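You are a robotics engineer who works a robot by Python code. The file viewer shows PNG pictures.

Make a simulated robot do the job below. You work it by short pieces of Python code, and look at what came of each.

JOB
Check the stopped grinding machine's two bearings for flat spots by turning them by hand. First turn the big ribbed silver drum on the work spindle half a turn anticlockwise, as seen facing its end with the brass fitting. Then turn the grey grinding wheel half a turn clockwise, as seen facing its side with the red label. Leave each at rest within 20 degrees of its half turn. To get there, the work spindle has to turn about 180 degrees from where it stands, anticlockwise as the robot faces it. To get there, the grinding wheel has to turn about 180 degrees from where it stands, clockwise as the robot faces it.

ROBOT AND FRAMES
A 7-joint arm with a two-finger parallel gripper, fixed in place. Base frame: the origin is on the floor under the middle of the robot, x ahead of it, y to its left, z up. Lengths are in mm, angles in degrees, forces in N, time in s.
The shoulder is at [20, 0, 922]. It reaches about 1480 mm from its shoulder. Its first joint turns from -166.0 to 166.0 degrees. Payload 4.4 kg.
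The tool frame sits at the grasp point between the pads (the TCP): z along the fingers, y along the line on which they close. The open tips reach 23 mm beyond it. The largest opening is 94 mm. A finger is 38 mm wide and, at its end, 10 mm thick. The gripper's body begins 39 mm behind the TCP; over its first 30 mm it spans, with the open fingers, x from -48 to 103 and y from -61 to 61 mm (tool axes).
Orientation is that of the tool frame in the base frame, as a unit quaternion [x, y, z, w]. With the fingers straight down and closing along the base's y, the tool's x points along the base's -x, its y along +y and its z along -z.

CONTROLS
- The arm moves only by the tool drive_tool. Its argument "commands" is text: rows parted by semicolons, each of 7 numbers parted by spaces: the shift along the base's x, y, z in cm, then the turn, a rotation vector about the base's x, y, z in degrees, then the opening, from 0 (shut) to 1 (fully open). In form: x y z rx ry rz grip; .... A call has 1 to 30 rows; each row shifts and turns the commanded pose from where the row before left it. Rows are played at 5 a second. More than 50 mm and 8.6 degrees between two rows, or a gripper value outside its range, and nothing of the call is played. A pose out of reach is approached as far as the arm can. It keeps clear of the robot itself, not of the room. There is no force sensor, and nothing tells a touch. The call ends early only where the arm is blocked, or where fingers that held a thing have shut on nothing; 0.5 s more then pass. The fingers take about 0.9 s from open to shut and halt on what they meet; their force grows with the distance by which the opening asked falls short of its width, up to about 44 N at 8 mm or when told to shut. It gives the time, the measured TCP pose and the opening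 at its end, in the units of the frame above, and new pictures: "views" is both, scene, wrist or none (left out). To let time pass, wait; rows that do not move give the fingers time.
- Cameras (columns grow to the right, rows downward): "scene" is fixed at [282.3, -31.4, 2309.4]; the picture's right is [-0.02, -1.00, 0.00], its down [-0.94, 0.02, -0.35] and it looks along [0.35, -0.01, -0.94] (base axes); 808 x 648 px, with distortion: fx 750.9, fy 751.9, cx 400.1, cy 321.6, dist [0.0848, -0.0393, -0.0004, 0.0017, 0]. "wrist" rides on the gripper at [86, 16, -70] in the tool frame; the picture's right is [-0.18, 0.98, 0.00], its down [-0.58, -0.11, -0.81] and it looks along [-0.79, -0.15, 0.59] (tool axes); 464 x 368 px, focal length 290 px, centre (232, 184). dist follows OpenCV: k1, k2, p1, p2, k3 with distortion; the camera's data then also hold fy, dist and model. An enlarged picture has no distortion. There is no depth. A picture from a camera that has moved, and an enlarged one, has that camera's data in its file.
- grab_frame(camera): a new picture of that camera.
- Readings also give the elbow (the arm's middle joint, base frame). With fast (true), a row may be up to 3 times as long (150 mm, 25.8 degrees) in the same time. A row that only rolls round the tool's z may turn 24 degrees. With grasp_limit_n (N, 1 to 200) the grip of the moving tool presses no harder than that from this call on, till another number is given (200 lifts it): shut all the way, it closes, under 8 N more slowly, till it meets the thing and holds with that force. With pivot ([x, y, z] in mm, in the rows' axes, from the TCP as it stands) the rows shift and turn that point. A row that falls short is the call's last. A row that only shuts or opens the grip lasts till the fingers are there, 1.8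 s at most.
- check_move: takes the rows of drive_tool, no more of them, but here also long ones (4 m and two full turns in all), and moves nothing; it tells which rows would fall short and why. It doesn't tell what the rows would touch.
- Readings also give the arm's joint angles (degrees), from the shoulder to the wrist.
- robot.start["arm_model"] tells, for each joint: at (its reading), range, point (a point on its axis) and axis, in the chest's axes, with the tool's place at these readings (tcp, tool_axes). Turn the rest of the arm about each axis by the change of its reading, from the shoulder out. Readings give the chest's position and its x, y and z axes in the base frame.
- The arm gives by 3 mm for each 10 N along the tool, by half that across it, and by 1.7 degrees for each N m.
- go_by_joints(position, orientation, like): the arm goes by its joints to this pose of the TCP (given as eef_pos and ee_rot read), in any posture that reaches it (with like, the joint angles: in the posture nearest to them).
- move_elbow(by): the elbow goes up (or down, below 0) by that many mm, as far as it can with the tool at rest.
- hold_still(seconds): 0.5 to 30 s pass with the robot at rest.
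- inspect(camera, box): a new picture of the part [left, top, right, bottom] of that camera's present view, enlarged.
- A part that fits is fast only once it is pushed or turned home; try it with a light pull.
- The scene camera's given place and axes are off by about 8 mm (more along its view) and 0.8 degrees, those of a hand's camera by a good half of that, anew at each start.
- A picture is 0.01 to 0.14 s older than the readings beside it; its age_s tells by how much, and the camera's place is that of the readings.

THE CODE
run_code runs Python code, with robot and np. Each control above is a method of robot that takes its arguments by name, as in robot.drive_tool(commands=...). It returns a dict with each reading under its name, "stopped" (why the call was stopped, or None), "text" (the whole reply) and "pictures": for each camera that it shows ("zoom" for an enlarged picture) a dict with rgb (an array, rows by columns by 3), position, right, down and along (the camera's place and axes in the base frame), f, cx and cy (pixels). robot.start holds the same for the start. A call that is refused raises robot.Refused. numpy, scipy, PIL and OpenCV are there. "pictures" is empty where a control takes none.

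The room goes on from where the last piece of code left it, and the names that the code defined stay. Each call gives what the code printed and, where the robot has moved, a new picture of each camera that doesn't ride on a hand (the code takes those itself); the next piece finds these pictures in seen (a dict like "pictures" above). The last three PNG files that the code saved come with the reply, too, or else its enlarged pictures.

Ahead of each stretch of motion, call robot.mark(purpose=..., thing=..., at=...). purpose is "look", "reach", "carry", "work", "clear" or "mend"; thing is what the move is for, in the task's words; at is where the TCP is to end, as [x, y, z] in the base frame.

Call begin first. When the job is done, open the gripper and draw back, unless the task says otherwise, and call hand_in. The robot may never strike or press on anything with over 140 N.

Request:
begin()

```text
The code runs in /workdir/runs/start0.
time_s: 0.0
eef_pos: [589.2, -335.9, 1213.2]
ee_rot: [0.0, 1.0, 0.0, 0.001]
gripper_width: 94.0
joint angles: [30.5, -4.5, 12.2, 105.2, 0.0, 67.2, -30.5]
elbow: [77.0, -34.5, 1587.3]
chest position: [0.5, 1.9, 922.3]
chest axes: [[1.0, 0.0, 0.0], [0.0, 1.0, 0.0], [0.0, 0.0, 1.0]]
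at 0 s; pictures: scene
```

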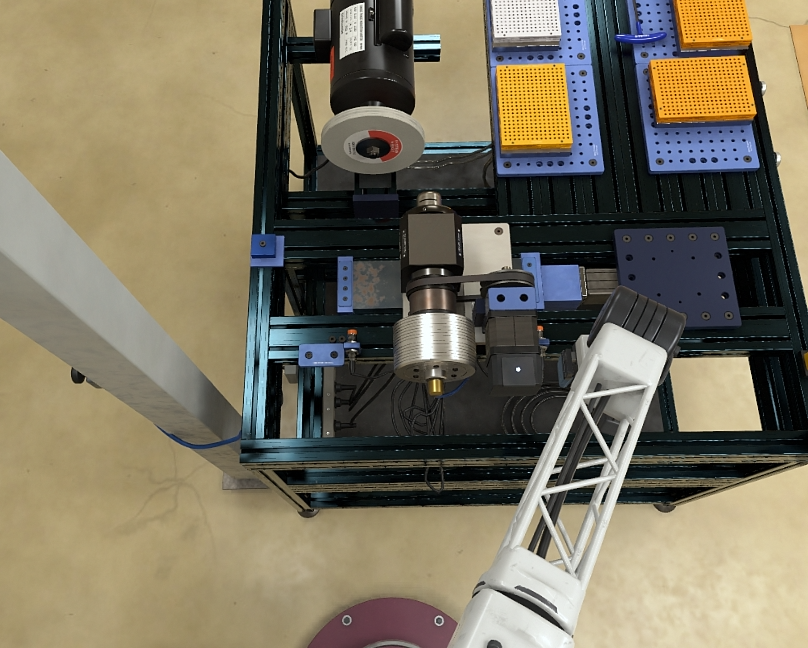

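```python
print(robot.start['text'])
print(robot.start['arm_model'])
from PIL import Image
def save(p,name,scale=1):
    im=Image.fromarray(p['rgb'])
    if scale!=1: im=im.resize((int(im.width*scale),int(im.height*scale)),Image.LANCZOS)
    im.save(name)
def meta(p): return {k:v for k,v in p.items() if k!='rgb'}
S0=robot.grab_frame(camera='scene')['pictures']['scene'];print(meta(S0))
W0=robot.grab_frame(camera='wrist')['pictures']['wrist'];print(meta(W0))
Z1=robot.inspect(camera='scene',box=[360,270,520,410])['pictures']['zoom'];print(meta(Z1),Z1['rgb'].shape)
Z2=robot.inspect(camera='scene',box=[300,80,460,220])['pictures']['zoom'];print(meta(Z2))
save(W0,'w0.png',2);save(Z1,'z1.png');save(Z2,'z2.png')
```

```text
time_s: 0.0
eef_pos: [589.2, -335.9, 1213.2]
ee_rot: [0.0, 1.0, 0.0, 0.001]
gripper_width: 94.0
joint angles: [30.5, -4.5, 12.2, 105.2, 0.0, 67.2, -30.5]
elbow: [77.0, -34.5, 1587.3]
chest position: [0.5, 1.9, 922.3]
chest axes: [[1.0, 0.0, 0.0], [0.0, 1.0, 0.0], [0.0, 0.0, 1.0]]
{'at': [30.47, -4.54, 12.19, 105.18, 0.0, 67.17, -30.47], 'range': [[-164.0, 164.0], [-84.0, 118.0], [-26.0, 95.0], [2.0, 147.0], [-164.0, 164.0], [-115.0, 115.0], [-172.0, 172.0]], 'point': [[20.0, 0.0, -221.9], [20.0, 0.0, 0.0], [-3.0, 13.6, 336.9], [77.6, -33.9, 665.4], [252.6, -136.8, 633.0], [589.6, -335.1, 468.4], [589.6, -335.1, 398.4]], 'axis': [[0.0, 0.0, -1.0], [0.507, 0.8619, 0.0], [0.507, 0.8619, 0.0], [0.507, 0.8619, 0.0], [0.7944, -0.4673, -0.3881], [0.507, 0.8619, -0.0001], [-0.0001, 0.0, -1.0]], 'slides': [False, False, False, False, False, False, False], 'tcp': [589.6, -335.1, 291.4], 'tool_axes': [[-1.0, 0.0, 0.0001], [0.0, 1.0, 0.0], [-0.0001, 0.0, -1.0]]}
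{'position': array([ 282.3,  -31.4, 2309.4]), 'right': array([-0.022 , -0.9998,  0.    ]), 'down': array([-0.9365,  0.0206, -0.35  ]), 'along': array([ 0.3499, -0.0077, -0.9368]), 'f': 750.9, 'cx': 400.1, 'cy': 321.6, 'fy': 751.9, 'dist': array([ 0.0848, -0.0393, -0.0004,  0.0017,  0.    ]), 'model': 'radial', 'age_s': 0.107}
{'position': array([ 503. , -318.7, 1284. ]), 'right': array([1.851e-01, 9.827e-01, 6.000e-04]), 'down': array([ 0.5815, -0.1101,  0.806 ]), 'along': array([ 0.7922, -0.1488, -0.5918]), 'f': 290.4, 'cx': 232.0, 'cy': 184.0, 'age_s': 0.112}
{'position': array([ 282.3,  -31.4, 2309.4]), 'right': array([-0.022 , -0.9998,  0.    ]), 'down': array([-0.9365,  0.0206, -0.35  ]), 'along': array([ 0.3499, -0.0077, -0.9368]), 'f': 3481.6, 'cx': 219.6, 'cy': 238.9, 'age_s': 0.107} (648, 808, 3)
{'position': array([ 282.3,  -31.4, 2309.4]), 'right': array([-0.022 , -0.9998,  0.    ]), 'down': array([-0.9365,  0.0206, -0.35  ]), 'along': array([ 0.3499, -0.0077, -0.9368]), 'f': 3522.1, 'cx': 498.0, 'cy': 1122.0, 'age_s': 0.107}
at 0 s; pictures: w0.png, z1.png, z2.png
```

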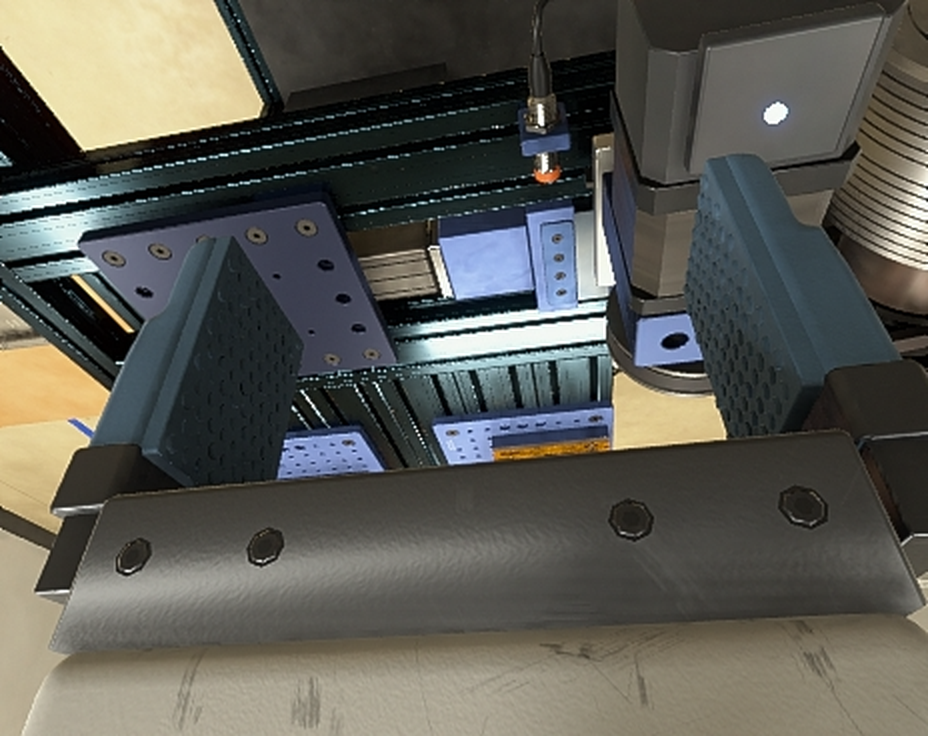

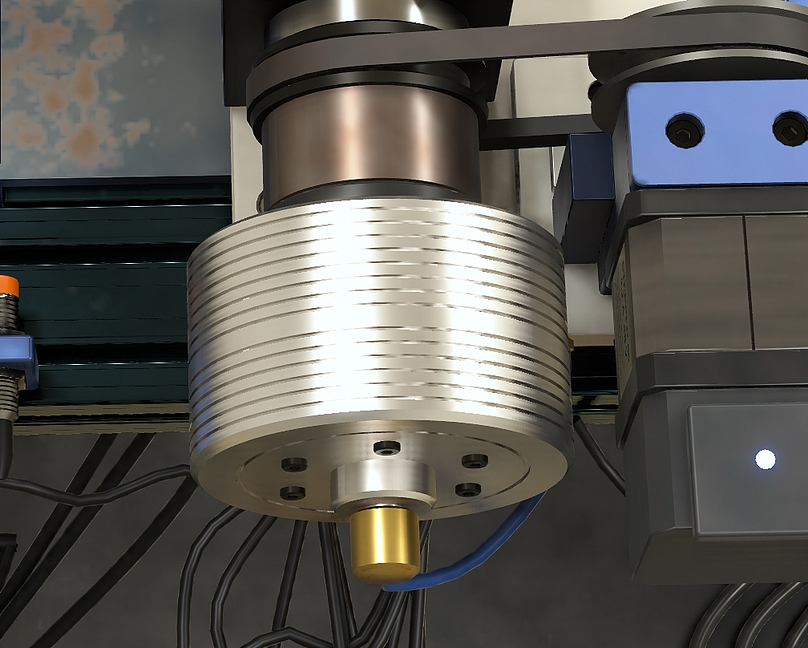

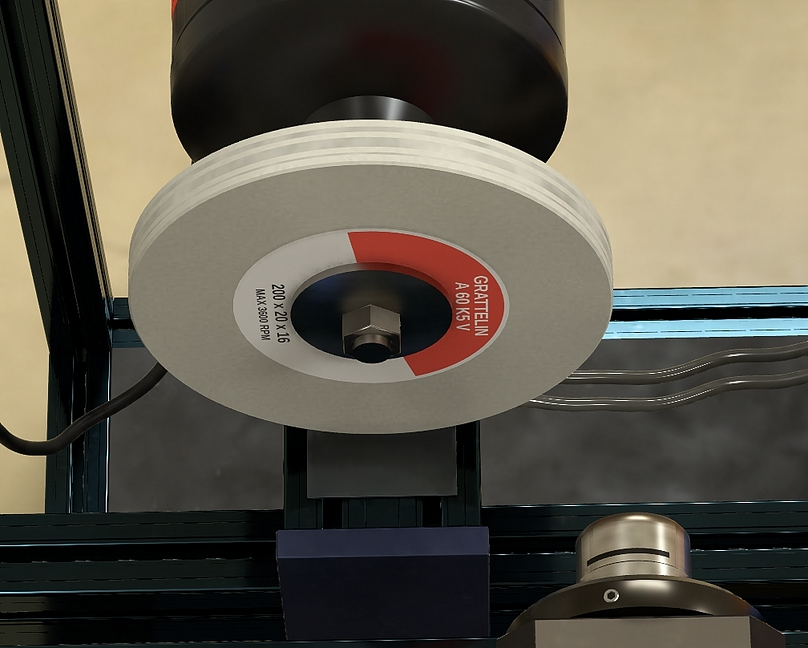

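```python
import cv2
from scipy.spatial.transform import Rotation as R
from scipy.optimize import least_squares
np.set_printoptions(precision=2,suppress=True,linewidth=150)
def ray(p,u,v):
    if 'dist' in p and p.get('dist') is not None:
        K=np.array([[p['f'],0,p['cx']],[0,p.get('fy',p['f']),p['cy']],[0,0,1]])
        x,y=cv2.undistortPoints(np.array([[[u,v]]],float),K,np.array(p['dist']))[0,0]
    else:
        x,y=(u-p['cx'])/p['f'],(v-p['cy'])/p['f']
    d=p['right']*x+p['down']*y+p['along']
    return np.array(p['position'],float),d/np.linalg.norm(d)
def proj(p,X):
    X=np.atleast_2d(np.array(X,float))-p['position']
    c=np.stack([X@p['right'],X@p['down'],X@p['along']],1)
    x,y=c[:,0]/c[:,2],c[:,1]/c[:,2]
    if 'dist' in p and p.get('dist') is not None:
        k1,k2,p1,p2,k3=p['dist'];r2=x*x+y*y;g=1+k1*r2+k2*r2*r2+k3*r2**3
        x,y=x*g+2*p1*x*y+p2*(r2+2*x*x),y*g+p1*(r2+2*y*y)+2*p2*x*y
    return np.stack([p['f']*x+p['cx'],p.get('fy',p['f'])*y+p['cy']],1)
def tri(*obs):
    A=np.zeros((3,3));b=np.zeros(3);rs=[]
    for p,u,v in obs:
        o,d=ray(p,u,v);M=np.eye(3)-np.outer(d,d);A+=M;b+=M@o;rs.append((o,M))
    X=np.linalg.solve(A,b)
    return X,[round(float(np.linalg.norm(M@(X-o))),1) for o,M in rs]
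def hit(p,u,v,ax,val):
    o,d=ray(p,u,v);return o+d*(val-o[ax])/d[ax]
print('LED',tri((Z1,765,459),(W0,775/2,112/2)))
Z3=robot.inspect(camera='scene',box=[470,220,750,420])['pictures']['zoom'];save(Z3,'z3.png')
WZ=robot.inspect(camera='wrist',box=[232,0,464,184])['pictures']['zoom'];save(WZ,'wz.png');print(meta(WZ),WZ['rgb'].shape)
WZ2=robot.inspect(camera='wrist',box=[0,40,232,224])['pictures']['zoom'];save(WZ2,'wz2.png')
```

```text
LED (array([ 640.37, -234.42, 1090.91]), [7.6, 7.6])
{'position': array([ 503. , -318.7, 1284. ]), 'right': array([0.19, 0.98, 0.  ]), 'down': array([ 0.58, -0.11,  0.81]), 'along': array([ 0.79, -0.15, -0.59]), 'f': 580.7, 'cx': 0.0, 'cy': 368.0, 'age_s': 0.112} (368, 464, 3)
at 0 s; pictures: z3.png, wz.png, wz2.png
```

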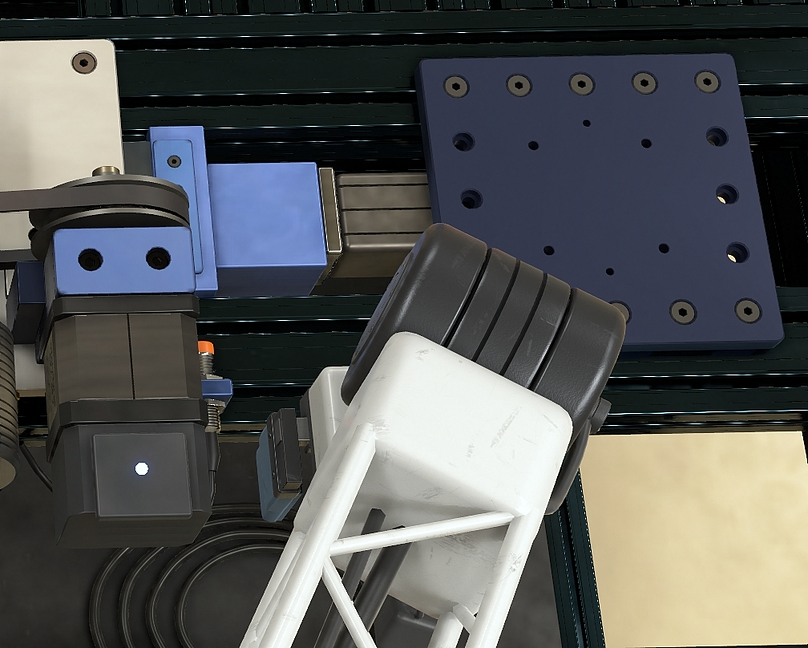

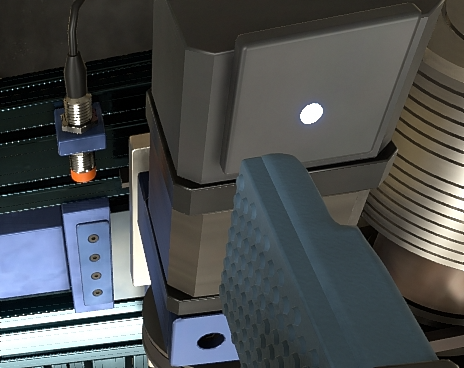

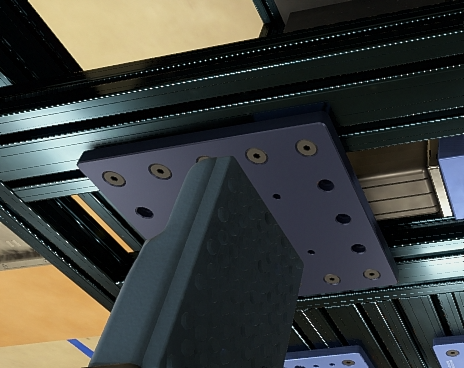

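```python
pairs=[('s1',(Z3,748,310),(WZ2,113,178)),('s2',(Z3,682,312),(WZ2,160,171)),('s3',(Z3,456,86),(WZ2,372,274)),('s4',(Z3,519,85),(WZ2,332,279)),
('h1',(Z3,737,252),(WZ2,143.5,212)),('h2',(Z3,463,142),(WZ2,359,249)),('h3',(Z3,471,199),(WZ2,343,218)),('h4',(Z3,533,145),(WZ2,311,252)),('h5',(Z3,549,250),(WZ2,277,196)),
('prox',(Z3,205,348),(WZ,84,175)),('mh',(Z3,158,258),(WZ,210,341)),('sc',(Z3,174,161),(WZ,98,293)),('led',(Z3,141.5,468.5),(WZ,311.5,113))]
for n,a,b in pairs:
    X,e=tri(a,b);print(n,X,e, proj(a[0],X)-a[1:],proj(b[0],X)-b[1:])
print(proj(Z3,[[589.2,-335.9+47,1190],[589.2-19,-335.9+57,1190],[589.2+19,-335.9+57,1190]]))
```

```text
s1 [ 809.78 -701.26  886.99] [3.6, 3.6] [[3.98 3.93]] [[4.27 2.01]]
s2 [ 811.37 -656.6   884.02] [2.7, 2.7] [[3.21 2.65]] [[3.18 1.29]]
s3 [ 987.44 -516.66  888.71] [2.6, 2.6] [[-3.8  -0.07]] [[-2.31  0.44]]
s4 [ 987.24 -562.61  888.99] [1.7, 1.7] [[-2.46 -0.27]] [[-1.52  0.17]]
h1 [ 853.05 -700.16  888.58] [3.0, 3.0] [[3.52 2.86]] [[3.3  1.22]]
h2 [ 943.45 -516.39  888.67] [2.3, 2.3] [[-3.36 -0.16]] [[-2.15  0.36]]
h3 [ 902.92 -519.67  880.76] [1.7, 1.7] [[-2.56 -0.21]] [[-1.72  0.23]]
h4 [ 941.08 -567.93  886.34] [0.9, 0.9] [[-1.23 -0.16]] [[-0.8   0.07]]
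h5 [ 863.76 -571.37  878.49] [0.4, 0.4] [[-0.5  -0.07]] [[-0.35  0.02]]
prox [ 779.17 -311.59  912.49] [7.5, 7.5] [[-8.99  7.  ]] [[-7.18  7.71]]
mh [ 777.59 -254.76 1080.8 ] [6.3, 6.3] [[-8.78  6.2 ]] [[-9.15  7.29]]
sc [ 927.83 -306.51  893.07] [6.2, 6.2] [[-8.   4.3]] [[-5.29  3.82]]
led [ 640.22 -234.42 1091.59] [7.5, 7.5] [[-6.2  11.67]] [[-12.61  21.18]]
[[273.9  517.89]
 [258.27 553.63]
 [251.38 483.38]]
at 0 s; pictures: none, as the robot has not moved
```

```python
Z4=robot.inspect(camera='scene',box=[380,345,500,445])['pictures']['zoom'];save(Z4,'z4.png')
Z5=robot.inspect(camera='scene',box=[240,0,520,230])['pictures']['zoom'];save(Z5,'z5.png')
Z6=robot.inspect(camera='scene',box=[230,170,570,480])['pictures']['zoom'];save(Z6,'z6.png')
```

```text
at 0 s; pictures: z4.png, z5.png, z6.png
```

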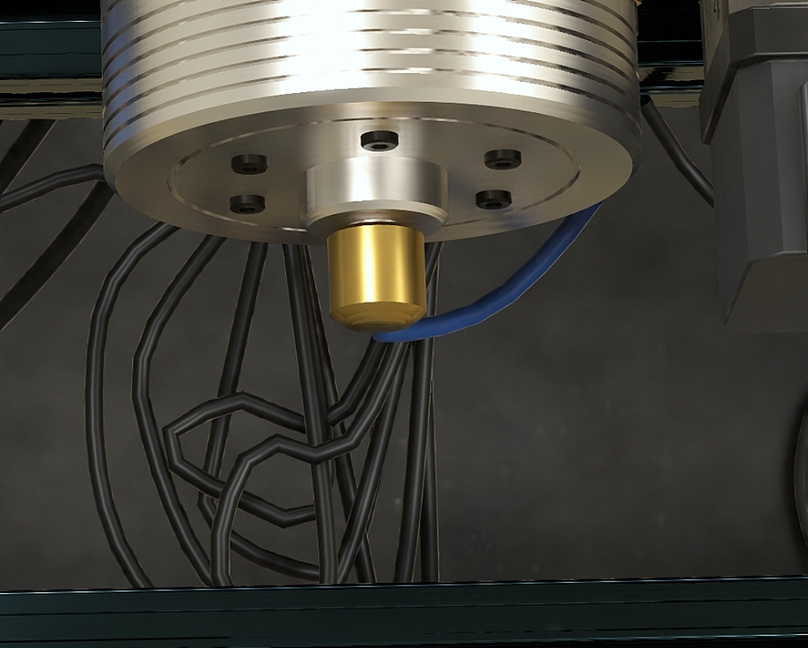

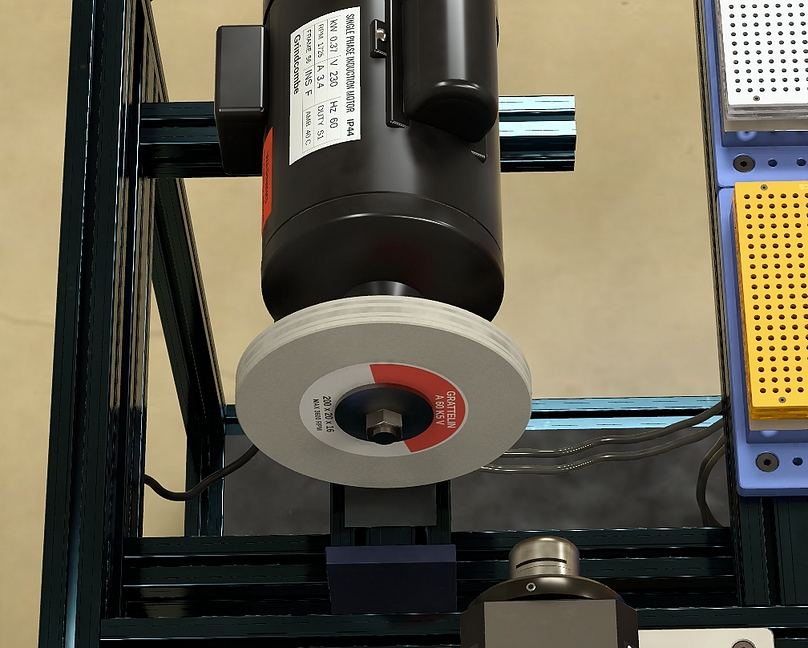

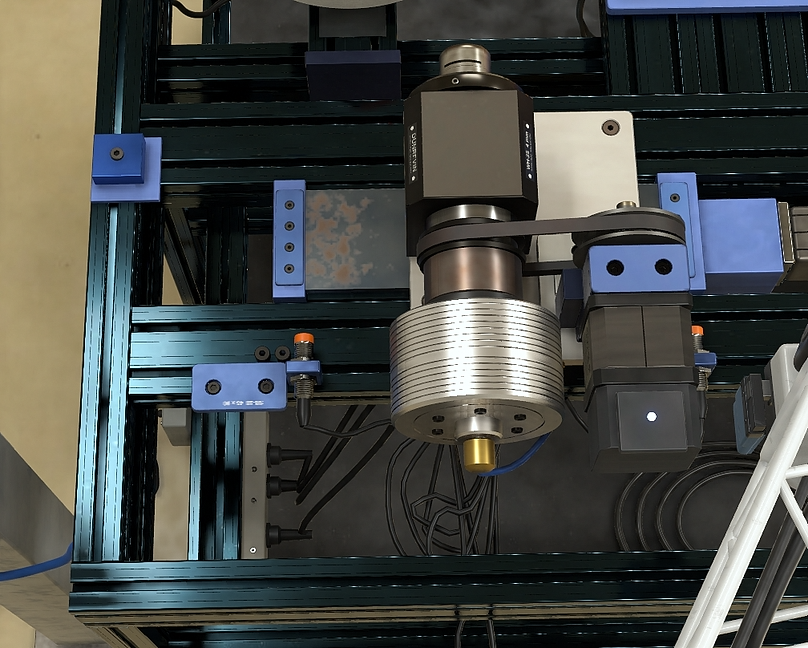

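```python
FL=robot.inspect(camera='wrist',box=[20,110,190,260])['pictures']['zoom'];save(FL,'fl.png',2)
FR=robot.inspect(camera='wrist',box=[290,70,464,230])['pictures']['zoom'];save(FR,'fr.png',2)
r0=robot.start
def toolcam(p,r):
    Rm=R.from_quat(r['ee_rot']).as_matrix();q=dict(p)
    q['position']=Rm.T@(p['position']-np.array(r['eef_pos']))
    for k in('right','down','along'):q[k]=Rm.T@p[k]
    return q
FLt=toolcam(FL,r0);FRt=toolcam(FR,r0);W0t=toolcam(W0,r0)
np.set_printoptions(precision=4)
print(meta(FLt));print(meta(FRt));print(r0['eef_pos'],r0['ee_rot'],list(r0.keys()))
np.set_printoptions(precision=2)
```

```text
{'position': array([ 86.0582,  17.2   , -70.9723]), 'right': array([-0.1851,  0.9827, -0.0002]), 'down': array([-0.5831, -0.1101, -0.8048]), 'along': array([-0.791 , -0.1488,  0.5934]), 'f': 712.3, 'cx': 543.6, 'cy': 181.5, 'age_s': 0.112}
{'position': array([ 86.0582,  17.2   , -70.9723]), 'right': array([-0.1851,  0.9827, -0.0002]), 'down': array([-0.5831, -0.1101, -0.8048]), 'along': array([-0.791 , -0.1488,  0.5934]), 'f': 667.8, 'cx': -69.6, 'cy': 262.2, 'age_s': 0.112}
[589.2, -335.9, 1213.2] [0.0, 1.0, 0.0, 0.001] ['stopped', 'text', 'time_s', 'eef_pos', 'ee_rot', 'gripper_width', 'joint angles', 'elbow', 'chest position', 'chest axes', 'pictures', 'arm_model']
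at 0 s; pictures: fl.png, fr.png
```

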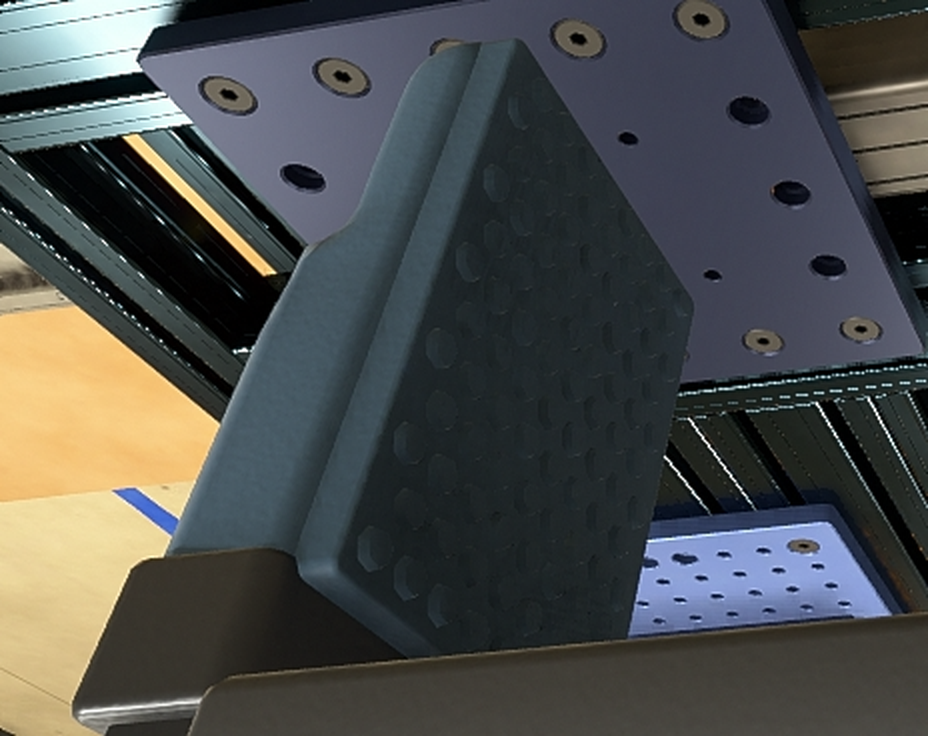

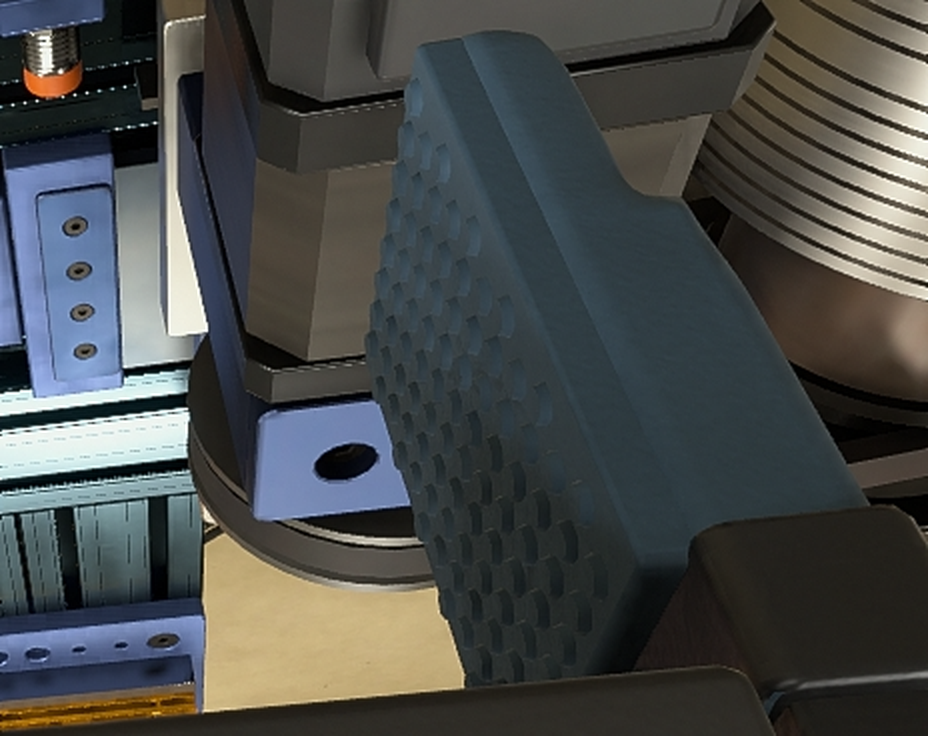

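```python
print(proj(FLt,[[19,-47,23],[-19,-47,23]])*2, proj(FRt,[[19,47,23],[-19,47,23]])*2)
for u,v in[(522,39),(696,303),(335,570)]:print('L',hit(FLt,u/2,v/2,1,-47))
for u,v in[(416,45),(364,352),(640,565)]:print('R',hit(FRt,u/2,v/2,1,47))
for u,v in[(133,556),(265,546),(631,519),(803,507)]:print('screw',hit(W0t,u/2,v/2,0,25))
def crop(p,box,s,name,marks=None):
    im=Image.fromarray(p['rgb']).crop(box);im=im.resize((im.width*s,im.height*s),Image.BICUBIC);im.save(name)
save(Z1,'z1.png',1.6);save(Z2,'z2.png',1.6)
```

```text
[[476.98   8.39]
 [668.08 292.9 ]] [[394.1   14.96]
 [344.74 349.02]]
L [ 12.94 -47.    26.09]
L [-24.91 -47.    26.31]
L [ 13.   -47.   -26.22]
R [20.46 47.   16.89]
R [-13.27  47.    17.19]
R [ 21.19  47.   -30.73]
screw [ 25.   -34.79 -47.72]
screw [ 25.   -17.78 -47.61]
screw [ 25.    23.65 -47.42]
screw [ 25.    40.62 -47.42]
at 0 s; pictures: z1.png, z2.png
```

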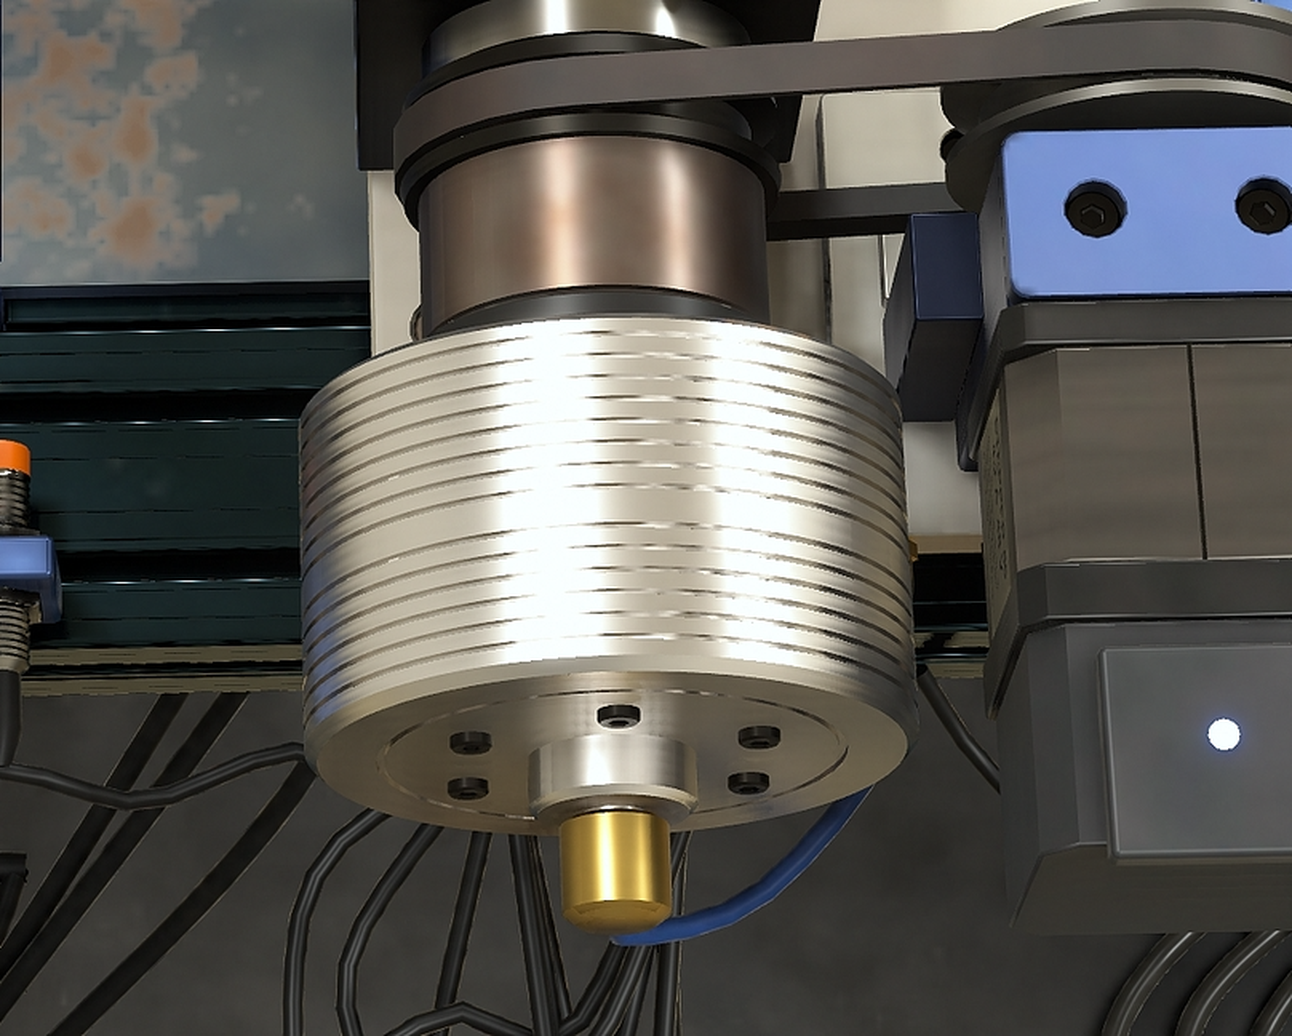

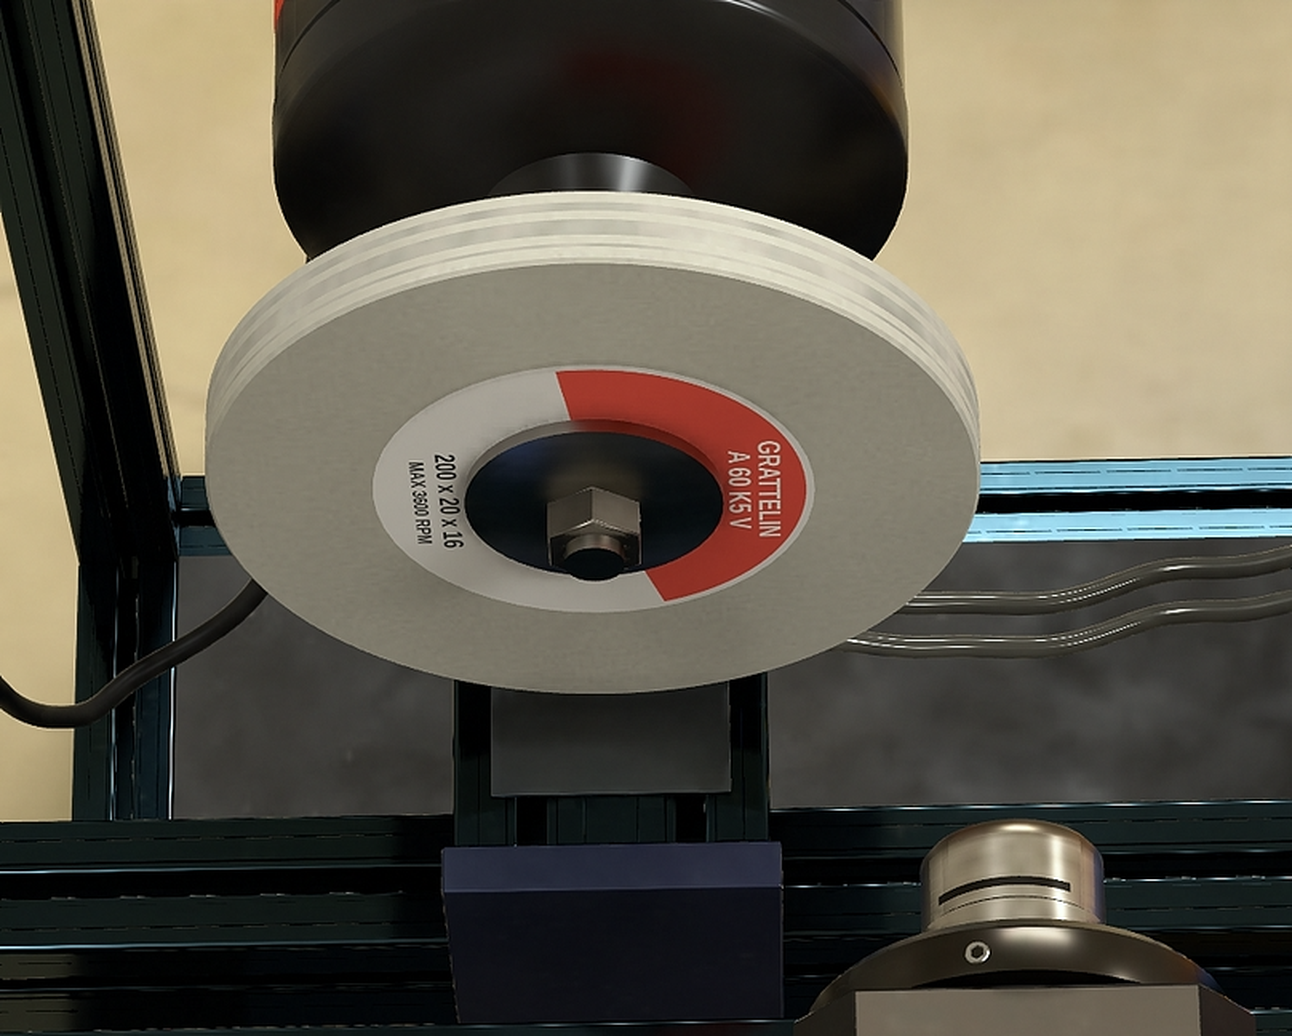

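```python
def adjS(p,c):
    q=dict(p);Rm=R.from_rotvec(np.radians(c[3:6])).as_matrix()
    q['position']=p['position']+c[:3]
    for k in('right','down','along'):q[k]=Rm@p[k]
    return q
def adjW(p,c):
    # c in camera axes
    B=np.stack([p['right'],p['down'],p['along']],1);q=dict(p)
    q['position']=p['position']+B@c[:3]
    B2=B@R.from_rotvec(np.radians(c[3:6])).as_matrix()
    q['right'],q['down'],q['along']=B2.T
    return q
def isS(p): return p['position'][2]>2200
def adj(p,c): return adjS(p,c[:6]) if isS(p) else adjW(p,c[6:12])
def fingres(c,g):
    a,zt,zb,xs,zs,y1,y2,hw=g;L=adjW(FLt,c[6:12]);Rr=adjW(FRt,c[6:12]);W=adjW(W0t,c[6:12])
    r=[(proj(L,[[a,-hw,zt],[-a,-hw,zt],[a,-hw,zb]])*2-np.array([(522,39),(696,303),(335,570)])).ravel()/4,
       (proj(Rr,[[a,hw,zt],[-a,hw,zt],[a,hw,zb]])*2-np.array([(416,45),(364,352),(640,565)])).ravel()/4,
       (proj(W,[[xs,-y2,zs],[xs,-y1,zs],[xs,y1,zs],[xs,y2,zs]])*2-np.array([(133,556),(265,546),(631,519),(803,507)])).ravel()/1.5,
       [(a-18.5)/.7,(zt-22.5)/.7,(hw-47.2)/.4]]
    return np.concatenate(r)
g0=np.array([18.5,22.5,-28,25,-47,20.7,37.7,47])
def fpx(p): return p['f']/(751 if isS(p) else 290.4)
def bundle(tracks,extra=None,e0=np.zeros(0)):
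    P0=np.array([tri(*t[1:])[0] for t in tracks]);n=len(tracks)
    def f(x):
        c=x[:12];g=x[12:20];P=x[20:20+3*n].reshape(-1,3);e=x[20+3*n:]
        r=[c[:3]/np.array([6,6,10]),c[3:6]/.6,c[6:9]/3.5,c[9:12]/.35,fingres(c,g)]
        for t,X in zip(tracks,P):
            for p,u,v in t[1:]: r.append((proj(adj(p,c),X)[0]-(u,v))/fpx(p)/(0.4 if isS(p) else 0.8))
        if extra: r.append(extra(c,dict(zip([t[0] for t in tracks],P)),e))
        return np.concatenate(r)
    s=least_squares(f,np.concatenate([np.zeros(12),g0,P0.ravel(),e0]),loss='soft_l1')
    sd=np.sqrt(np.diag(np.linalg.pinv(s.jac.T@s.jac)))
    return s,sd
def ex(c,P,e):
    return np.array([(P[k][2]-e[0])/0.7 for k in('s1','s2','s3','s4','h1','h2','h3','h4','h5')])
s,sd=bundle(pairs,ex,np.array([885.]))
C=s.x[:12];print(C,s.x[12:20],s.cost)
for t,X,d in zip(pairs,s.x[20:-1].reshape(-1,3),sd[20:-1].reshape(-1,3)):print(t[0],X,d)
# wheel
def circ(cen,r,yaw=0,n=720):
    a=np.linspace(0,2*np.pi,n,endpoint=False);yy=np.array([-np.sin(np.radians(yaw)),np.cos(np.radians(yaw)),0])
    return np.array(cen)+r*(np.outer(np.sin(a),yy)+np.outer(np.cos(a),[0,0,1]))
wp=np.array([(600,263),(205,470),(979,470),(600,693),(265,593),(454,680),(731,680),(902,603),(843,640)])/1.6
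def f(x):
    return [np.linalg.norm(hit(adj(Z2,C),u,v,0,x[0])-x)-100 for u,v in wp]
sw=least_squares(f,[1100,0,1060]);print('wheel',sw.x,sw.fun)
for zc in(1030,1045,1060):
    q=adj(Z1,C);cen=hit(q,612/1.6,752/1.6,2,zc);l=hit(q,302/1.6,600/1.6,2,zc);rr=hit(q,913/1.6,600/1.6,2,zc);Rr=np.linalg.norm(l-rr)/2
    print(zc,cen,Rr,hit(q,625/1.6,316/1.6,2,zc+Rr-1),hit(q,625/1.6,672/1.6,2,zc+Rr-2))
```

```text
[-1.89 -0.03 -1.06  0.21  0.6  -0.13 -2.71 -0.49 -2.27  0.1  -0.01  0.24] [ 18.19  22.52 -28.32  25.37 -47.49  21.5   39.14  47.16] 2.940899004361202
s1 [ 781.26 -677.82  914.73] [3.64 4.11 4.73]
s2 [ 781.11 -633.45  914.78] [3.55 3.72 4.74]
s3 [ 952.01 -503.33  914.72] [4.73 2.65 4.73]
s4 [ 951.68 -547.19  914.74] [4.78 2.95 4.73]
h1 [ 823.13 -677.6   914.77] [3.97 4.05 4.73]
h2 [ 909.43 -502.79  914.8 ] [4.37 2.62 4.73]
h3 [ 866.47 -502.92  914.69] [4.01 2.61 4.73]
h4 [ 905.78 -550.75  914.75] [4.4  2.96 4.73]
h5 [ 827.86 -550.65  914.73] [3.76 2.98 4.73]
prox [ 757.77 -308.52  931.04] [3.85 1.5  5.87]
mh [ 760.84 -254.46 1087.75] [3.2  1.45 2.91]
sc [ 902.15 -303.58  910.34] [4.67 1.87 5.48]
led [ 630.12 -233.68 1092.39] [2.47 1.64 3.47]
wheel [1098.3     6.35 1046.28] [-0.24  0.19  0.6  -0.25 -0.17  0.15  0.66 -0.62 -0.32]
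1030 [ 647.46  -97.99 1030.  ] 73.48726111983775 [ 731.15 -101.41 1102.49] [ 645.63  -97.96 1101.49]
1045 [ 643.15  -97.21 1045.  ] 72.62496224174058 [ 725.86 -100.59 1116.62] [ 641.35  -97.18 1115.62]
1060 [ 638.85  -96.43 1060.  ] 71.76266336364341 [ 720.58  -99.77 1130.76] [ 637.07  -96.4  1129.76]
at 0 s; pictures: none, as the robot has not moved
```

```python
def ori(phi,side=1):
    # fingers point at the axis from angle phi (from the top, + toward +y); side=1: camera toward +y
    a=np.radians(phi);z=-np.array([0,np.sin(a),np.cos(a)]);y=np.array([side,0,0.]);x=np.cross(y,z)
    return R.from_matrix(np.stack([x,y,z],1))
def pol(c,r,phi):
    a=np.radians(phi);return np.array(c,float)+r*np.array([0,np.sin(a),np.cos(a)])
cmd=[np.array([589.5,-335.3,1213.3]),R.from_quat([0,1,0,0])]
def rows(path,start=None):
    p,q=start or cmd;out=[]
    for P,Q,g in path:
        d=(P-p)/10;rv=(Q*q.inv()).as_rotvec(degrees=True)
        out.append(' '.join('%.4f'%v for v in[*d,*rv,g]));p,q=P,Q
    return '; '.join(out)
def steps(path,start=None):
    p,q=start or cmd;o=[]
    for P,Q,g in path:o.append((np.linalg.norm(P-p),np.degrees((Q*q.inv()).magnitude())));p,q=P,Q
    return np.array(o).max(0)
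def ease(n,a=0.25):
    t=np.arange(1,n+1)/n;v=1/(1-a)
    return np.where(t<a,v*t*t/(2*a),np.where(t>1-a,1-v*(1-t)**2/(2*a),v*(t-a/2)))
def bez(pts,s):
    pts=[np.array(p,float) for p in pts]
    while len(pts)>1:pts=[a+(b-a)*s for a,b in zip(pts,pts[1:])]
    return pts[0]
def slerp(a,b,s):return R.from_rotvec((b*a.inv()).as_rotvec()*s)*a
def go(path,**k):
    r=robot.drive_tool(commands=rows(path),**k);cmd[0],cmd[1]=path[-1][0].copy(),path[-1][1]
    print(r['text']);print('stopped',r['stopped'],'err',np.array(r['eef_pos'])-cmd[0],(R.from_quat(r['ee_rot'])*cmd[1].inv()).as_rotvec(degrees=True));return r
D=np.array([683.5,-97,1045]);Wc=np.array([1108,6,1046.])
for side in(1,-1):
    path=[(pol(D,135,-30),ori(-30,side),1),(pol(D,76,-30),ori(-30,side),1)]+[(pol(D,76,a),ori(a,side),1) for a in(-15,0,15,30,45,60)]
    print(robot.check_move(commands=rows(path))['text'])
    path+=[(pol(D,170,60),ori(60,side),1),(pol(Wc,170,100),ori(100,side),1),(pol(Wc,95,100),ori(100,side),1)]
    print(robot.check_move(commands=rows(path))['text'])
    path+=[(pol(Wc,95,a),ori(a,side),1) for a in range(85,-81,-15)]
    print(robot.check_move(commands=rows(path)))
```

```text
every row is in reach
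every row is in reach
{'stopped': None, 'text': 'every row is in reach', 'every row is in reach': '', 'pictures': {}}
every row is in reach
every row is in reach
{'stopped': None, 'text': 'every row is in reach', 'every row is in reach': '', 'pictures': {}}
at 0 s; pictures: scene
```

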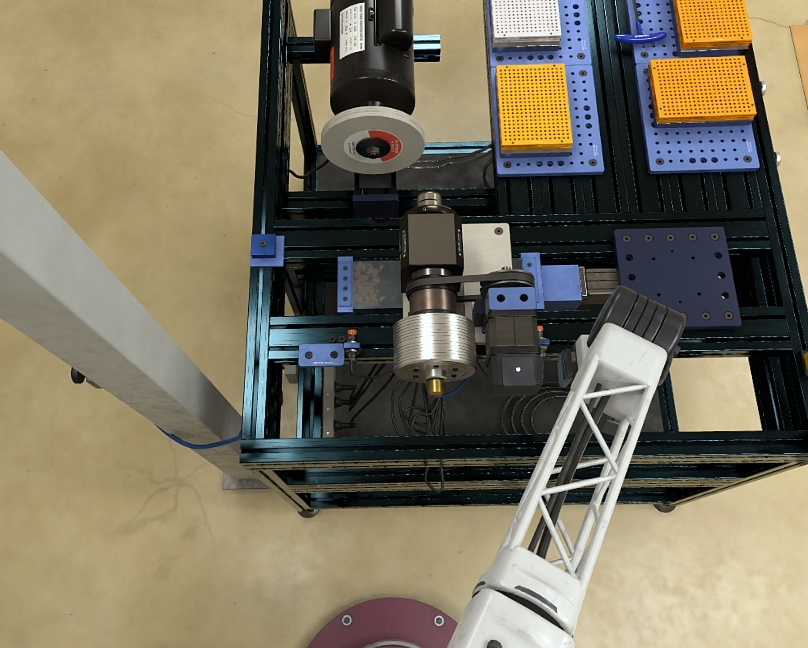

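```python
am=robot.start['arm_model'];AT=np.array(am['at']);PT=np.array(am['point'])+[0,0,922];AX=np.array(am['axis']);TCP0=np.array(am['tcp'])+[0,0,922];R0=R.from_matrix(np.array(am['tool_axes']).T);RG=np.array(am['range'])
def fk(q):
    Rm=np.eye(3);t=np.zeros(3);pts=[];axs=[]
    for i in range(7):
        pts.append(Rm@PT[i]+t);axs.append(Rm@AX[i])
        Ri=R.from_rotvec(AX[i]/np.linalg.norm(AX[i])*np.radians(q[i]-AT[i])).as_matrix()
        t=t+Rm@(PT[i]-Ri@PT[i]);Rm=Rm@Ri
    return Rm@TCP0+t,R.from_matrix(Rm)*R0,np.array(pts),np.array(axs)
def ik(P,Q,q0):
    def f(q):
        p,r,_,_=fk(q);return np.concatenate([p-P,(r*Q.inv()).as_rotvec()*300,(q-q0)*0.01])
    return least_squares(f,np.clip(q0,RG[:,0]+.01,RG[:,1]-.01),bounds=(RG[:,0],RG[:,1])).x
for side,a0 in((1,-30),(-1,-20)):
    q=AT.copy();print('side',side)
    for nm,c,r_,a in[('D',D,135,a0),('D',D,76,a0),('D',D,76,a0+45),('D',D,76,a0+90),('W',Wc,170,100)]+[('W',Wc,95,a) for a in(110,100,90,60,30,0,-30,-60,-70,-80,-90)]:
        q=ik(pol(c,r_,a),ori(a,side),q);_,_,pts,_=fk(q);print(nm,a,q.round(0),'elbow',pts[3].round(0),'j5',pts[4].round(0),'wrist',pts[5].round(0))
q=adj(Z6,C)
for nm,u,v,z in[('housing far L',421,92,1105),('housing far R',518,90,1105),('housing near L',424,198,1105),('nose tip',465,50,1050),('pulley',628,205,1095),('blue blk',116,154,950),('left rail in',140,60,900),('left rail out',100,60,900),('bracket',212,387,940),('front rail',400,556,900),('dark blk',352,52,930)]:print(nm,hit(q,u,v,2,z))
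q=adj(S0,C)
for nm,u,v,z in[('tray',500,150,945),('tray',497,66,945),('tray',571,148,945),('post',225,488,0),('post',270,488,0),('motor',372,75,1130)]:print(nm,hit(q,u,v,2,z))
```

```text
side 1
D -30 [ 21.   2.  11. 105.  29.  75.  58.] elbow [ 152.  -50. 1576.] j5 [ 337. -121. 1522.] wrist [ 683. -253. 1315.]
D -30 [ 19.   2.  13. 108.  30.  70.  57.] elbow [ 167.  -49. 1571.] j5 [ 350. -111. 1501.] wrist [ 683. -223. 1264.]
D 15 [  3.  -2.  15. 109. -18.  59.  97.] elbow [ 129.   -5. 1578.] j5 [ 324.  -14. 1514.] wrist [ 683.  -32. 1289.]
D 60 [-10.   1.  22. 109. -61.  77. 132.] elbow [ 196.   32. 1553.] j5 [ 374.   65. 1456.] wrist [ 683.  122. 1171.]
W 100 [-18.  51.  10.  60. -90. 110. 119.] elbow [ 572.  176. 1260.] j5 [ 760.  236. 1201.] wrist [1108.  348.  986.]
W 110 [ -14.   49.   11.   64. -100.  112.  120.] elbow [ 580.  135. 1264.] j5 [ 767.  180. 1192.] wrist [1108.  262.  953.]
W 100 [-14.  48.  11.  63. -91. 107. 120.] elbow [ 568.  138. 1283.] j5 [ 757.  186. 1221.] wrist [1108.  274.  999.]
W 90 [-14.  46.  10.  63. -83. 103. 120.] elbow [ 555.  137. 1303.] j5 [ 748.  186. 1250.] wrist [1108.  278. 1046.]
W 60 [-13.  42.   7.  62. -58.  90. 114.] elbow [ 522.  111. 1357.] j5 [ 721.  156. 1332.] wrist [1108.  242. 1182.]
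W 30 [ -7.  39.   5.  61. -30.  81. 104.] elbow [ 498.   62. 1395.] j5 [ 701.   89. 1391.] wrist [1108.  142. 1282.]
W 0 [-0. 37.  5. 61.  0. 77. 90.] elbow [ 489.    3. 1408.] j5 [ 694.    4. 1412.] wrist [1108.    6. 1318.]
W -30 [ 7. 38.  6. 61. 30. 80. 77.] elbow [ 497.  -57. 1395.] j5 [ 701.  -81. 1391.] wrist [1108. -130. 1282.]
W -60 [12. 41.  8. 61. 58. 89. 66.] elbow [ 521. -106. 1359.] j5 [ 720. -148. 1333.] wrist [1108. -230. 1182.]
W -70 [13. 43.  9. 62. 67. 93. 64.] elbow [ 531. -117. 1342.] j5 [ 729. -162. 1308.] wrist [1108. -250. 1139.]
W -80 [14. 44. 10. 62. 75. 97. 62.] elbow [ 542. -126. 1324.] j5 [ 738. -173. 1280.] wrist [1108. -262. 1093.]
W -90 [ 14.  46.  11.  63.  83. 102.  60.] elbow [ 554. -131. 1305.] j5 [ 747. -178. 1251.] wrist [1108. -266. 1046.]
side -1
D -20 [  17.   -2.   16.  103.   20.   70. -115.] elbow [ 130.  -34. 1576.] j5 [ 322.  -93. 1530.] wrist [ 683. -204. 1338.]
D -20 [  15.   -2.   18.  105.   21.   65. -116.] elbow [ 148.  -35. 1570.] j5 [ 336.  -87. 1507.] wrist [ 683. -184. 1283.]
D 25 [ -1.  -6.  22. 106. -29.  61. -74.] elbow [ 131.    2. 1568.] j5 [ 326.    5. 1502.] wrist [ 683.   10. 1274.]
D 70 [-12.  -1.  29. 106. -68.  84. -45.] elbow [ 215.   41. 1534.] j5 [ 387.   78. 1429.] wrist [ 683.  141. 1132.]
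W 100 [-18.  49.  14.  57. -90. 110. -62.] elbow [ 570.  176. 1256.] j5 [ 758.  236. 1198.] wrist [1108.  348.  986.]
W 110 [ -14.   48.   15.   61. -100.  112.  -61.] elbow [ 577.  134. 1259.] j5 [ 765.  179. 1189.] wrist [1108.  262.  953.]
W 100 [-14.  46.  15.  60. -91. 107. -60.] elbow [ 565.  137. 1279.] j5 [ 756.  185. 1218.] wrist [1108.  274.  999.]
W 90 [-14.  44.  14.  60. -83. 103. -61.] elbow [ 553.  136. 1299.] j5 [ 746.  185. 1247.] wrist [1108.  278. 1046.]
W 60 [-13.  40.  11.  59. -58.  90. -66.] elbow [ 520.  111. 1353.] j5 [ 720.  155. 1329.] wrist [1108.  242. 1182.]
W 30 [ -7.  37.  10.  58. -30.  81. -76.] elbow [ 497.   62. 1390.] j5 [ 701.   89. 1388.] wrist [1108.  142. 1282.]
W 0 [ -0.  35.   9.  58.   0.  78. -90.] elbow [ 488.    3. 1404.] j5 [ 694.    4. 1409.] wrist [1108.    6. 1318.]
W -30 [   7.   36.   10.   58.   30.   81. -103.] elbow [ 496.  -57. 1391.] j5 [ 700.  -81. 1388.] wrist [1108. -130. 1282.]
W -60 [  12.   39.   13.   59.   58.   90. -114.] elbow [ 519. -105. 1354.] j5 [ 719. -147. 1330.] wrist [1108. -230. 1182.]
W -70 [  13.   41.   13.   59.   67.   93. -116.] elbow [ 529. -117. 1337.] j5 [ 727. -162. 1304.] wrist [1108. -250. 1139.]
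W -80 [  14.   42.   14.   59.   75.   98. -118.] elbow [ 540. -125. 1319.] j5 [ 736. -172. 1277.] wrist [1108. -262. 1093.]
W -90 [  14.   44.   15.   60.   83.  102. -119.] elbow [ 552. -130. 1300.] j5 [ 745. -177. 1248.] wrist [1108. -266. 1046.]
housing far L [ 919.55  -56.84 1105.  ]
housing far R [ 919.31 -139.9  1105.  ]
housing near L [ 820.36  -56.59 1105.  ]
nose tip [ 990.28  -98.95 1050.  ]
pulley [ 814.01 -227.83 1095.  ]
blue blk [943.26 232.14 950.  ]
left rail in [1072.06  221.58  900.  ]
left rail out [1073.11  262.01  900.  ]
bracket [711.68 137.89 940.  ]
front rail [560.61 -29.26 900.  ]
dark blk [1058.66    6.52  930.  ]
tray [1148.62 -256.27  945.  ]
tray [1357.58 -263.01  945.  ]
tray [1148.29 -403.61  945.  ]
post [597.   496.33   0.  ]
post [592.88 361.42   0.  ]
motor [1198.65    3.4  1130.  ]
at 0 s; pictures: none, as the robot has not moved
```

```python
SD=-1
P1=pol(D,135,-15);Q1=ori(-15,SD);p0,q0=cmd[0].copy(),cmd[1]
path=[(bez([p0,p0+[45,70,8],pol(D,185,-15),P1],s),slerp(q0,Q1,s),1) for s in ease(15,.25)]
print(steps(path))
robot.mark(purpose='reach',thing='ribbed silver drum',at=pol(D,76,-15).round(0).tolist())
r1=go(path,views='wrist');W1=r1['pictures']['wrist'];save(W1,'w1.png',2.5)
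```

```text
[25.53  8.09]
time_s: 3.5
eef_pos: [682.5, -132.5, 1175.6]
ee_rot: [0.702, -0.701, -0.092, -0.092]
gripper_width: 94.0
joint angles: [15.0, -2.5, 15.0, 103.8, 15.5, 68.5, -111.4]
elbow: [120.0, -26.1, 1579.5]
joints allow a turn about the tool's z of: [280.0, -60.0]
chest position: [0.5, 1.9, 922.3]
chest axes: [[1.0, 0.0, 0.0], [0.0, 1.0, 0.0], [0.0, 0.0, 1.0]]
stopped None err [-1.   -0.56  0.2 ] [-0.06 -0.01  0.08]
at 4 s; pictures: scene, w1.png
```

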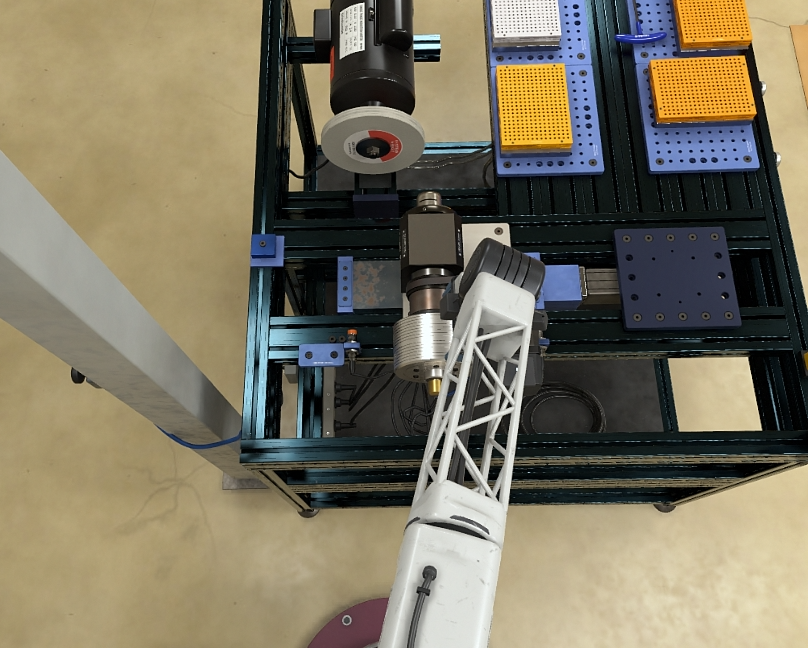

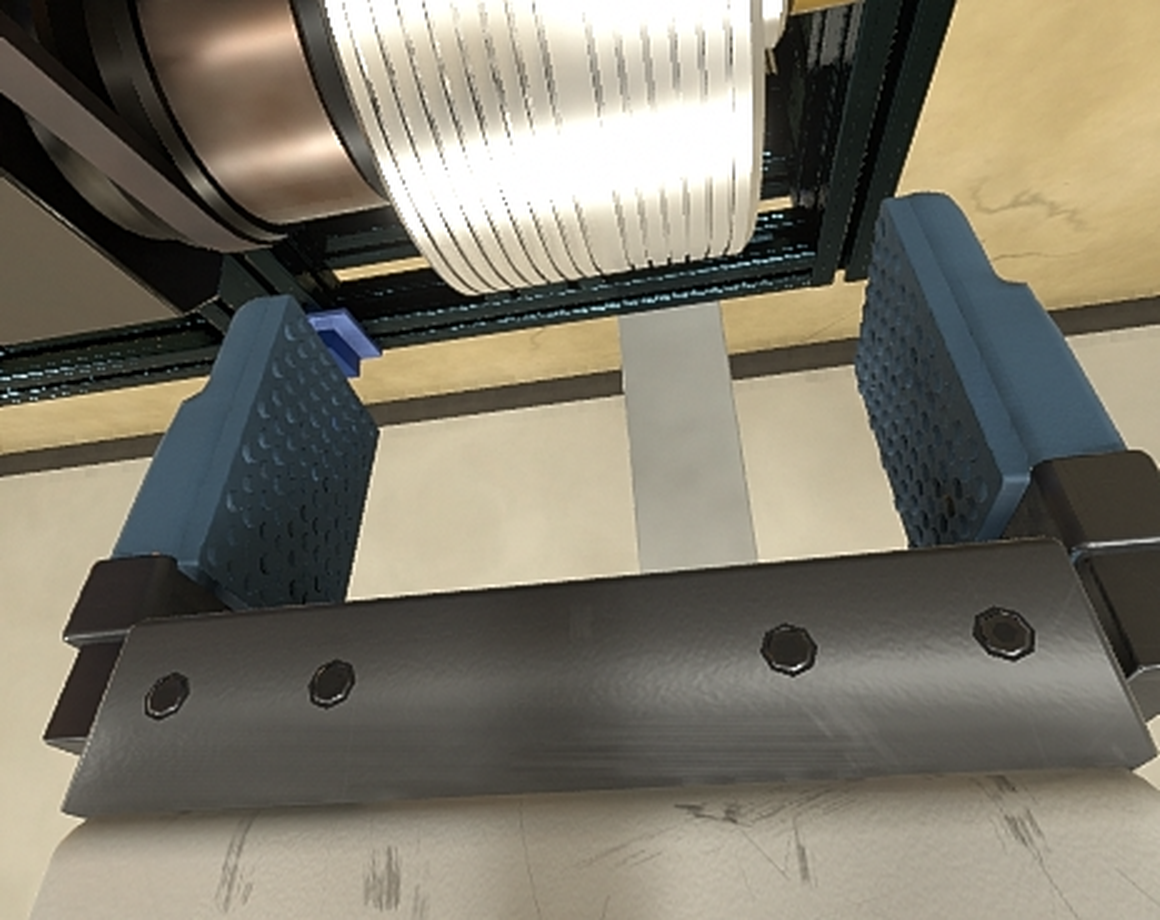

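```python
W1z=robot.inspect(camera='wrist',box=[115,0,335,160])['pictures']['zoom']
def over(p,curves,name,s=2.5,c=None):
    q=adj(p,C if c is None else c);im=np.array(Image.fromarray(p['rgb']).resize((int(p['rgb'].shape[1]*s),int(p['rgb'].shape[0]*s)),Image.BICUBIC))
    for cv in curves:
        for u,v in proj(q,cv)*s:
            if 0<=u<im.shape[1] and 0<=v<im.shape[0]:cv2.circle(im,(int(u),int(v)),1,(255,0,0),-1)
    Image.fromarray(im).save(name)
cur=[circ([641.5,-97,1045],72.6,n=240),circ([726,-97,1045],72.6,n=240)]
over(W1z,cur,'a.png',2.5);over(WZ,cur,'b.png',2.5);over(Z1,cur,'c.png',1.6)
print(meta(W1z))
```

```text
{'position': array([ 666.9, -232.8, 1221.8]), 'right': array([-0.98,  0.18,  0.05]), 'down': array([0.11, 0.35, 0.93]), 'along': array([ 0.15,  0.92, -0.37]), 'f': 612.4, 'cx': 246.8, 'cy': 388.1, 'age_s': 0.115}
at 4 s; pictures: a.png, b.png, c.png
```

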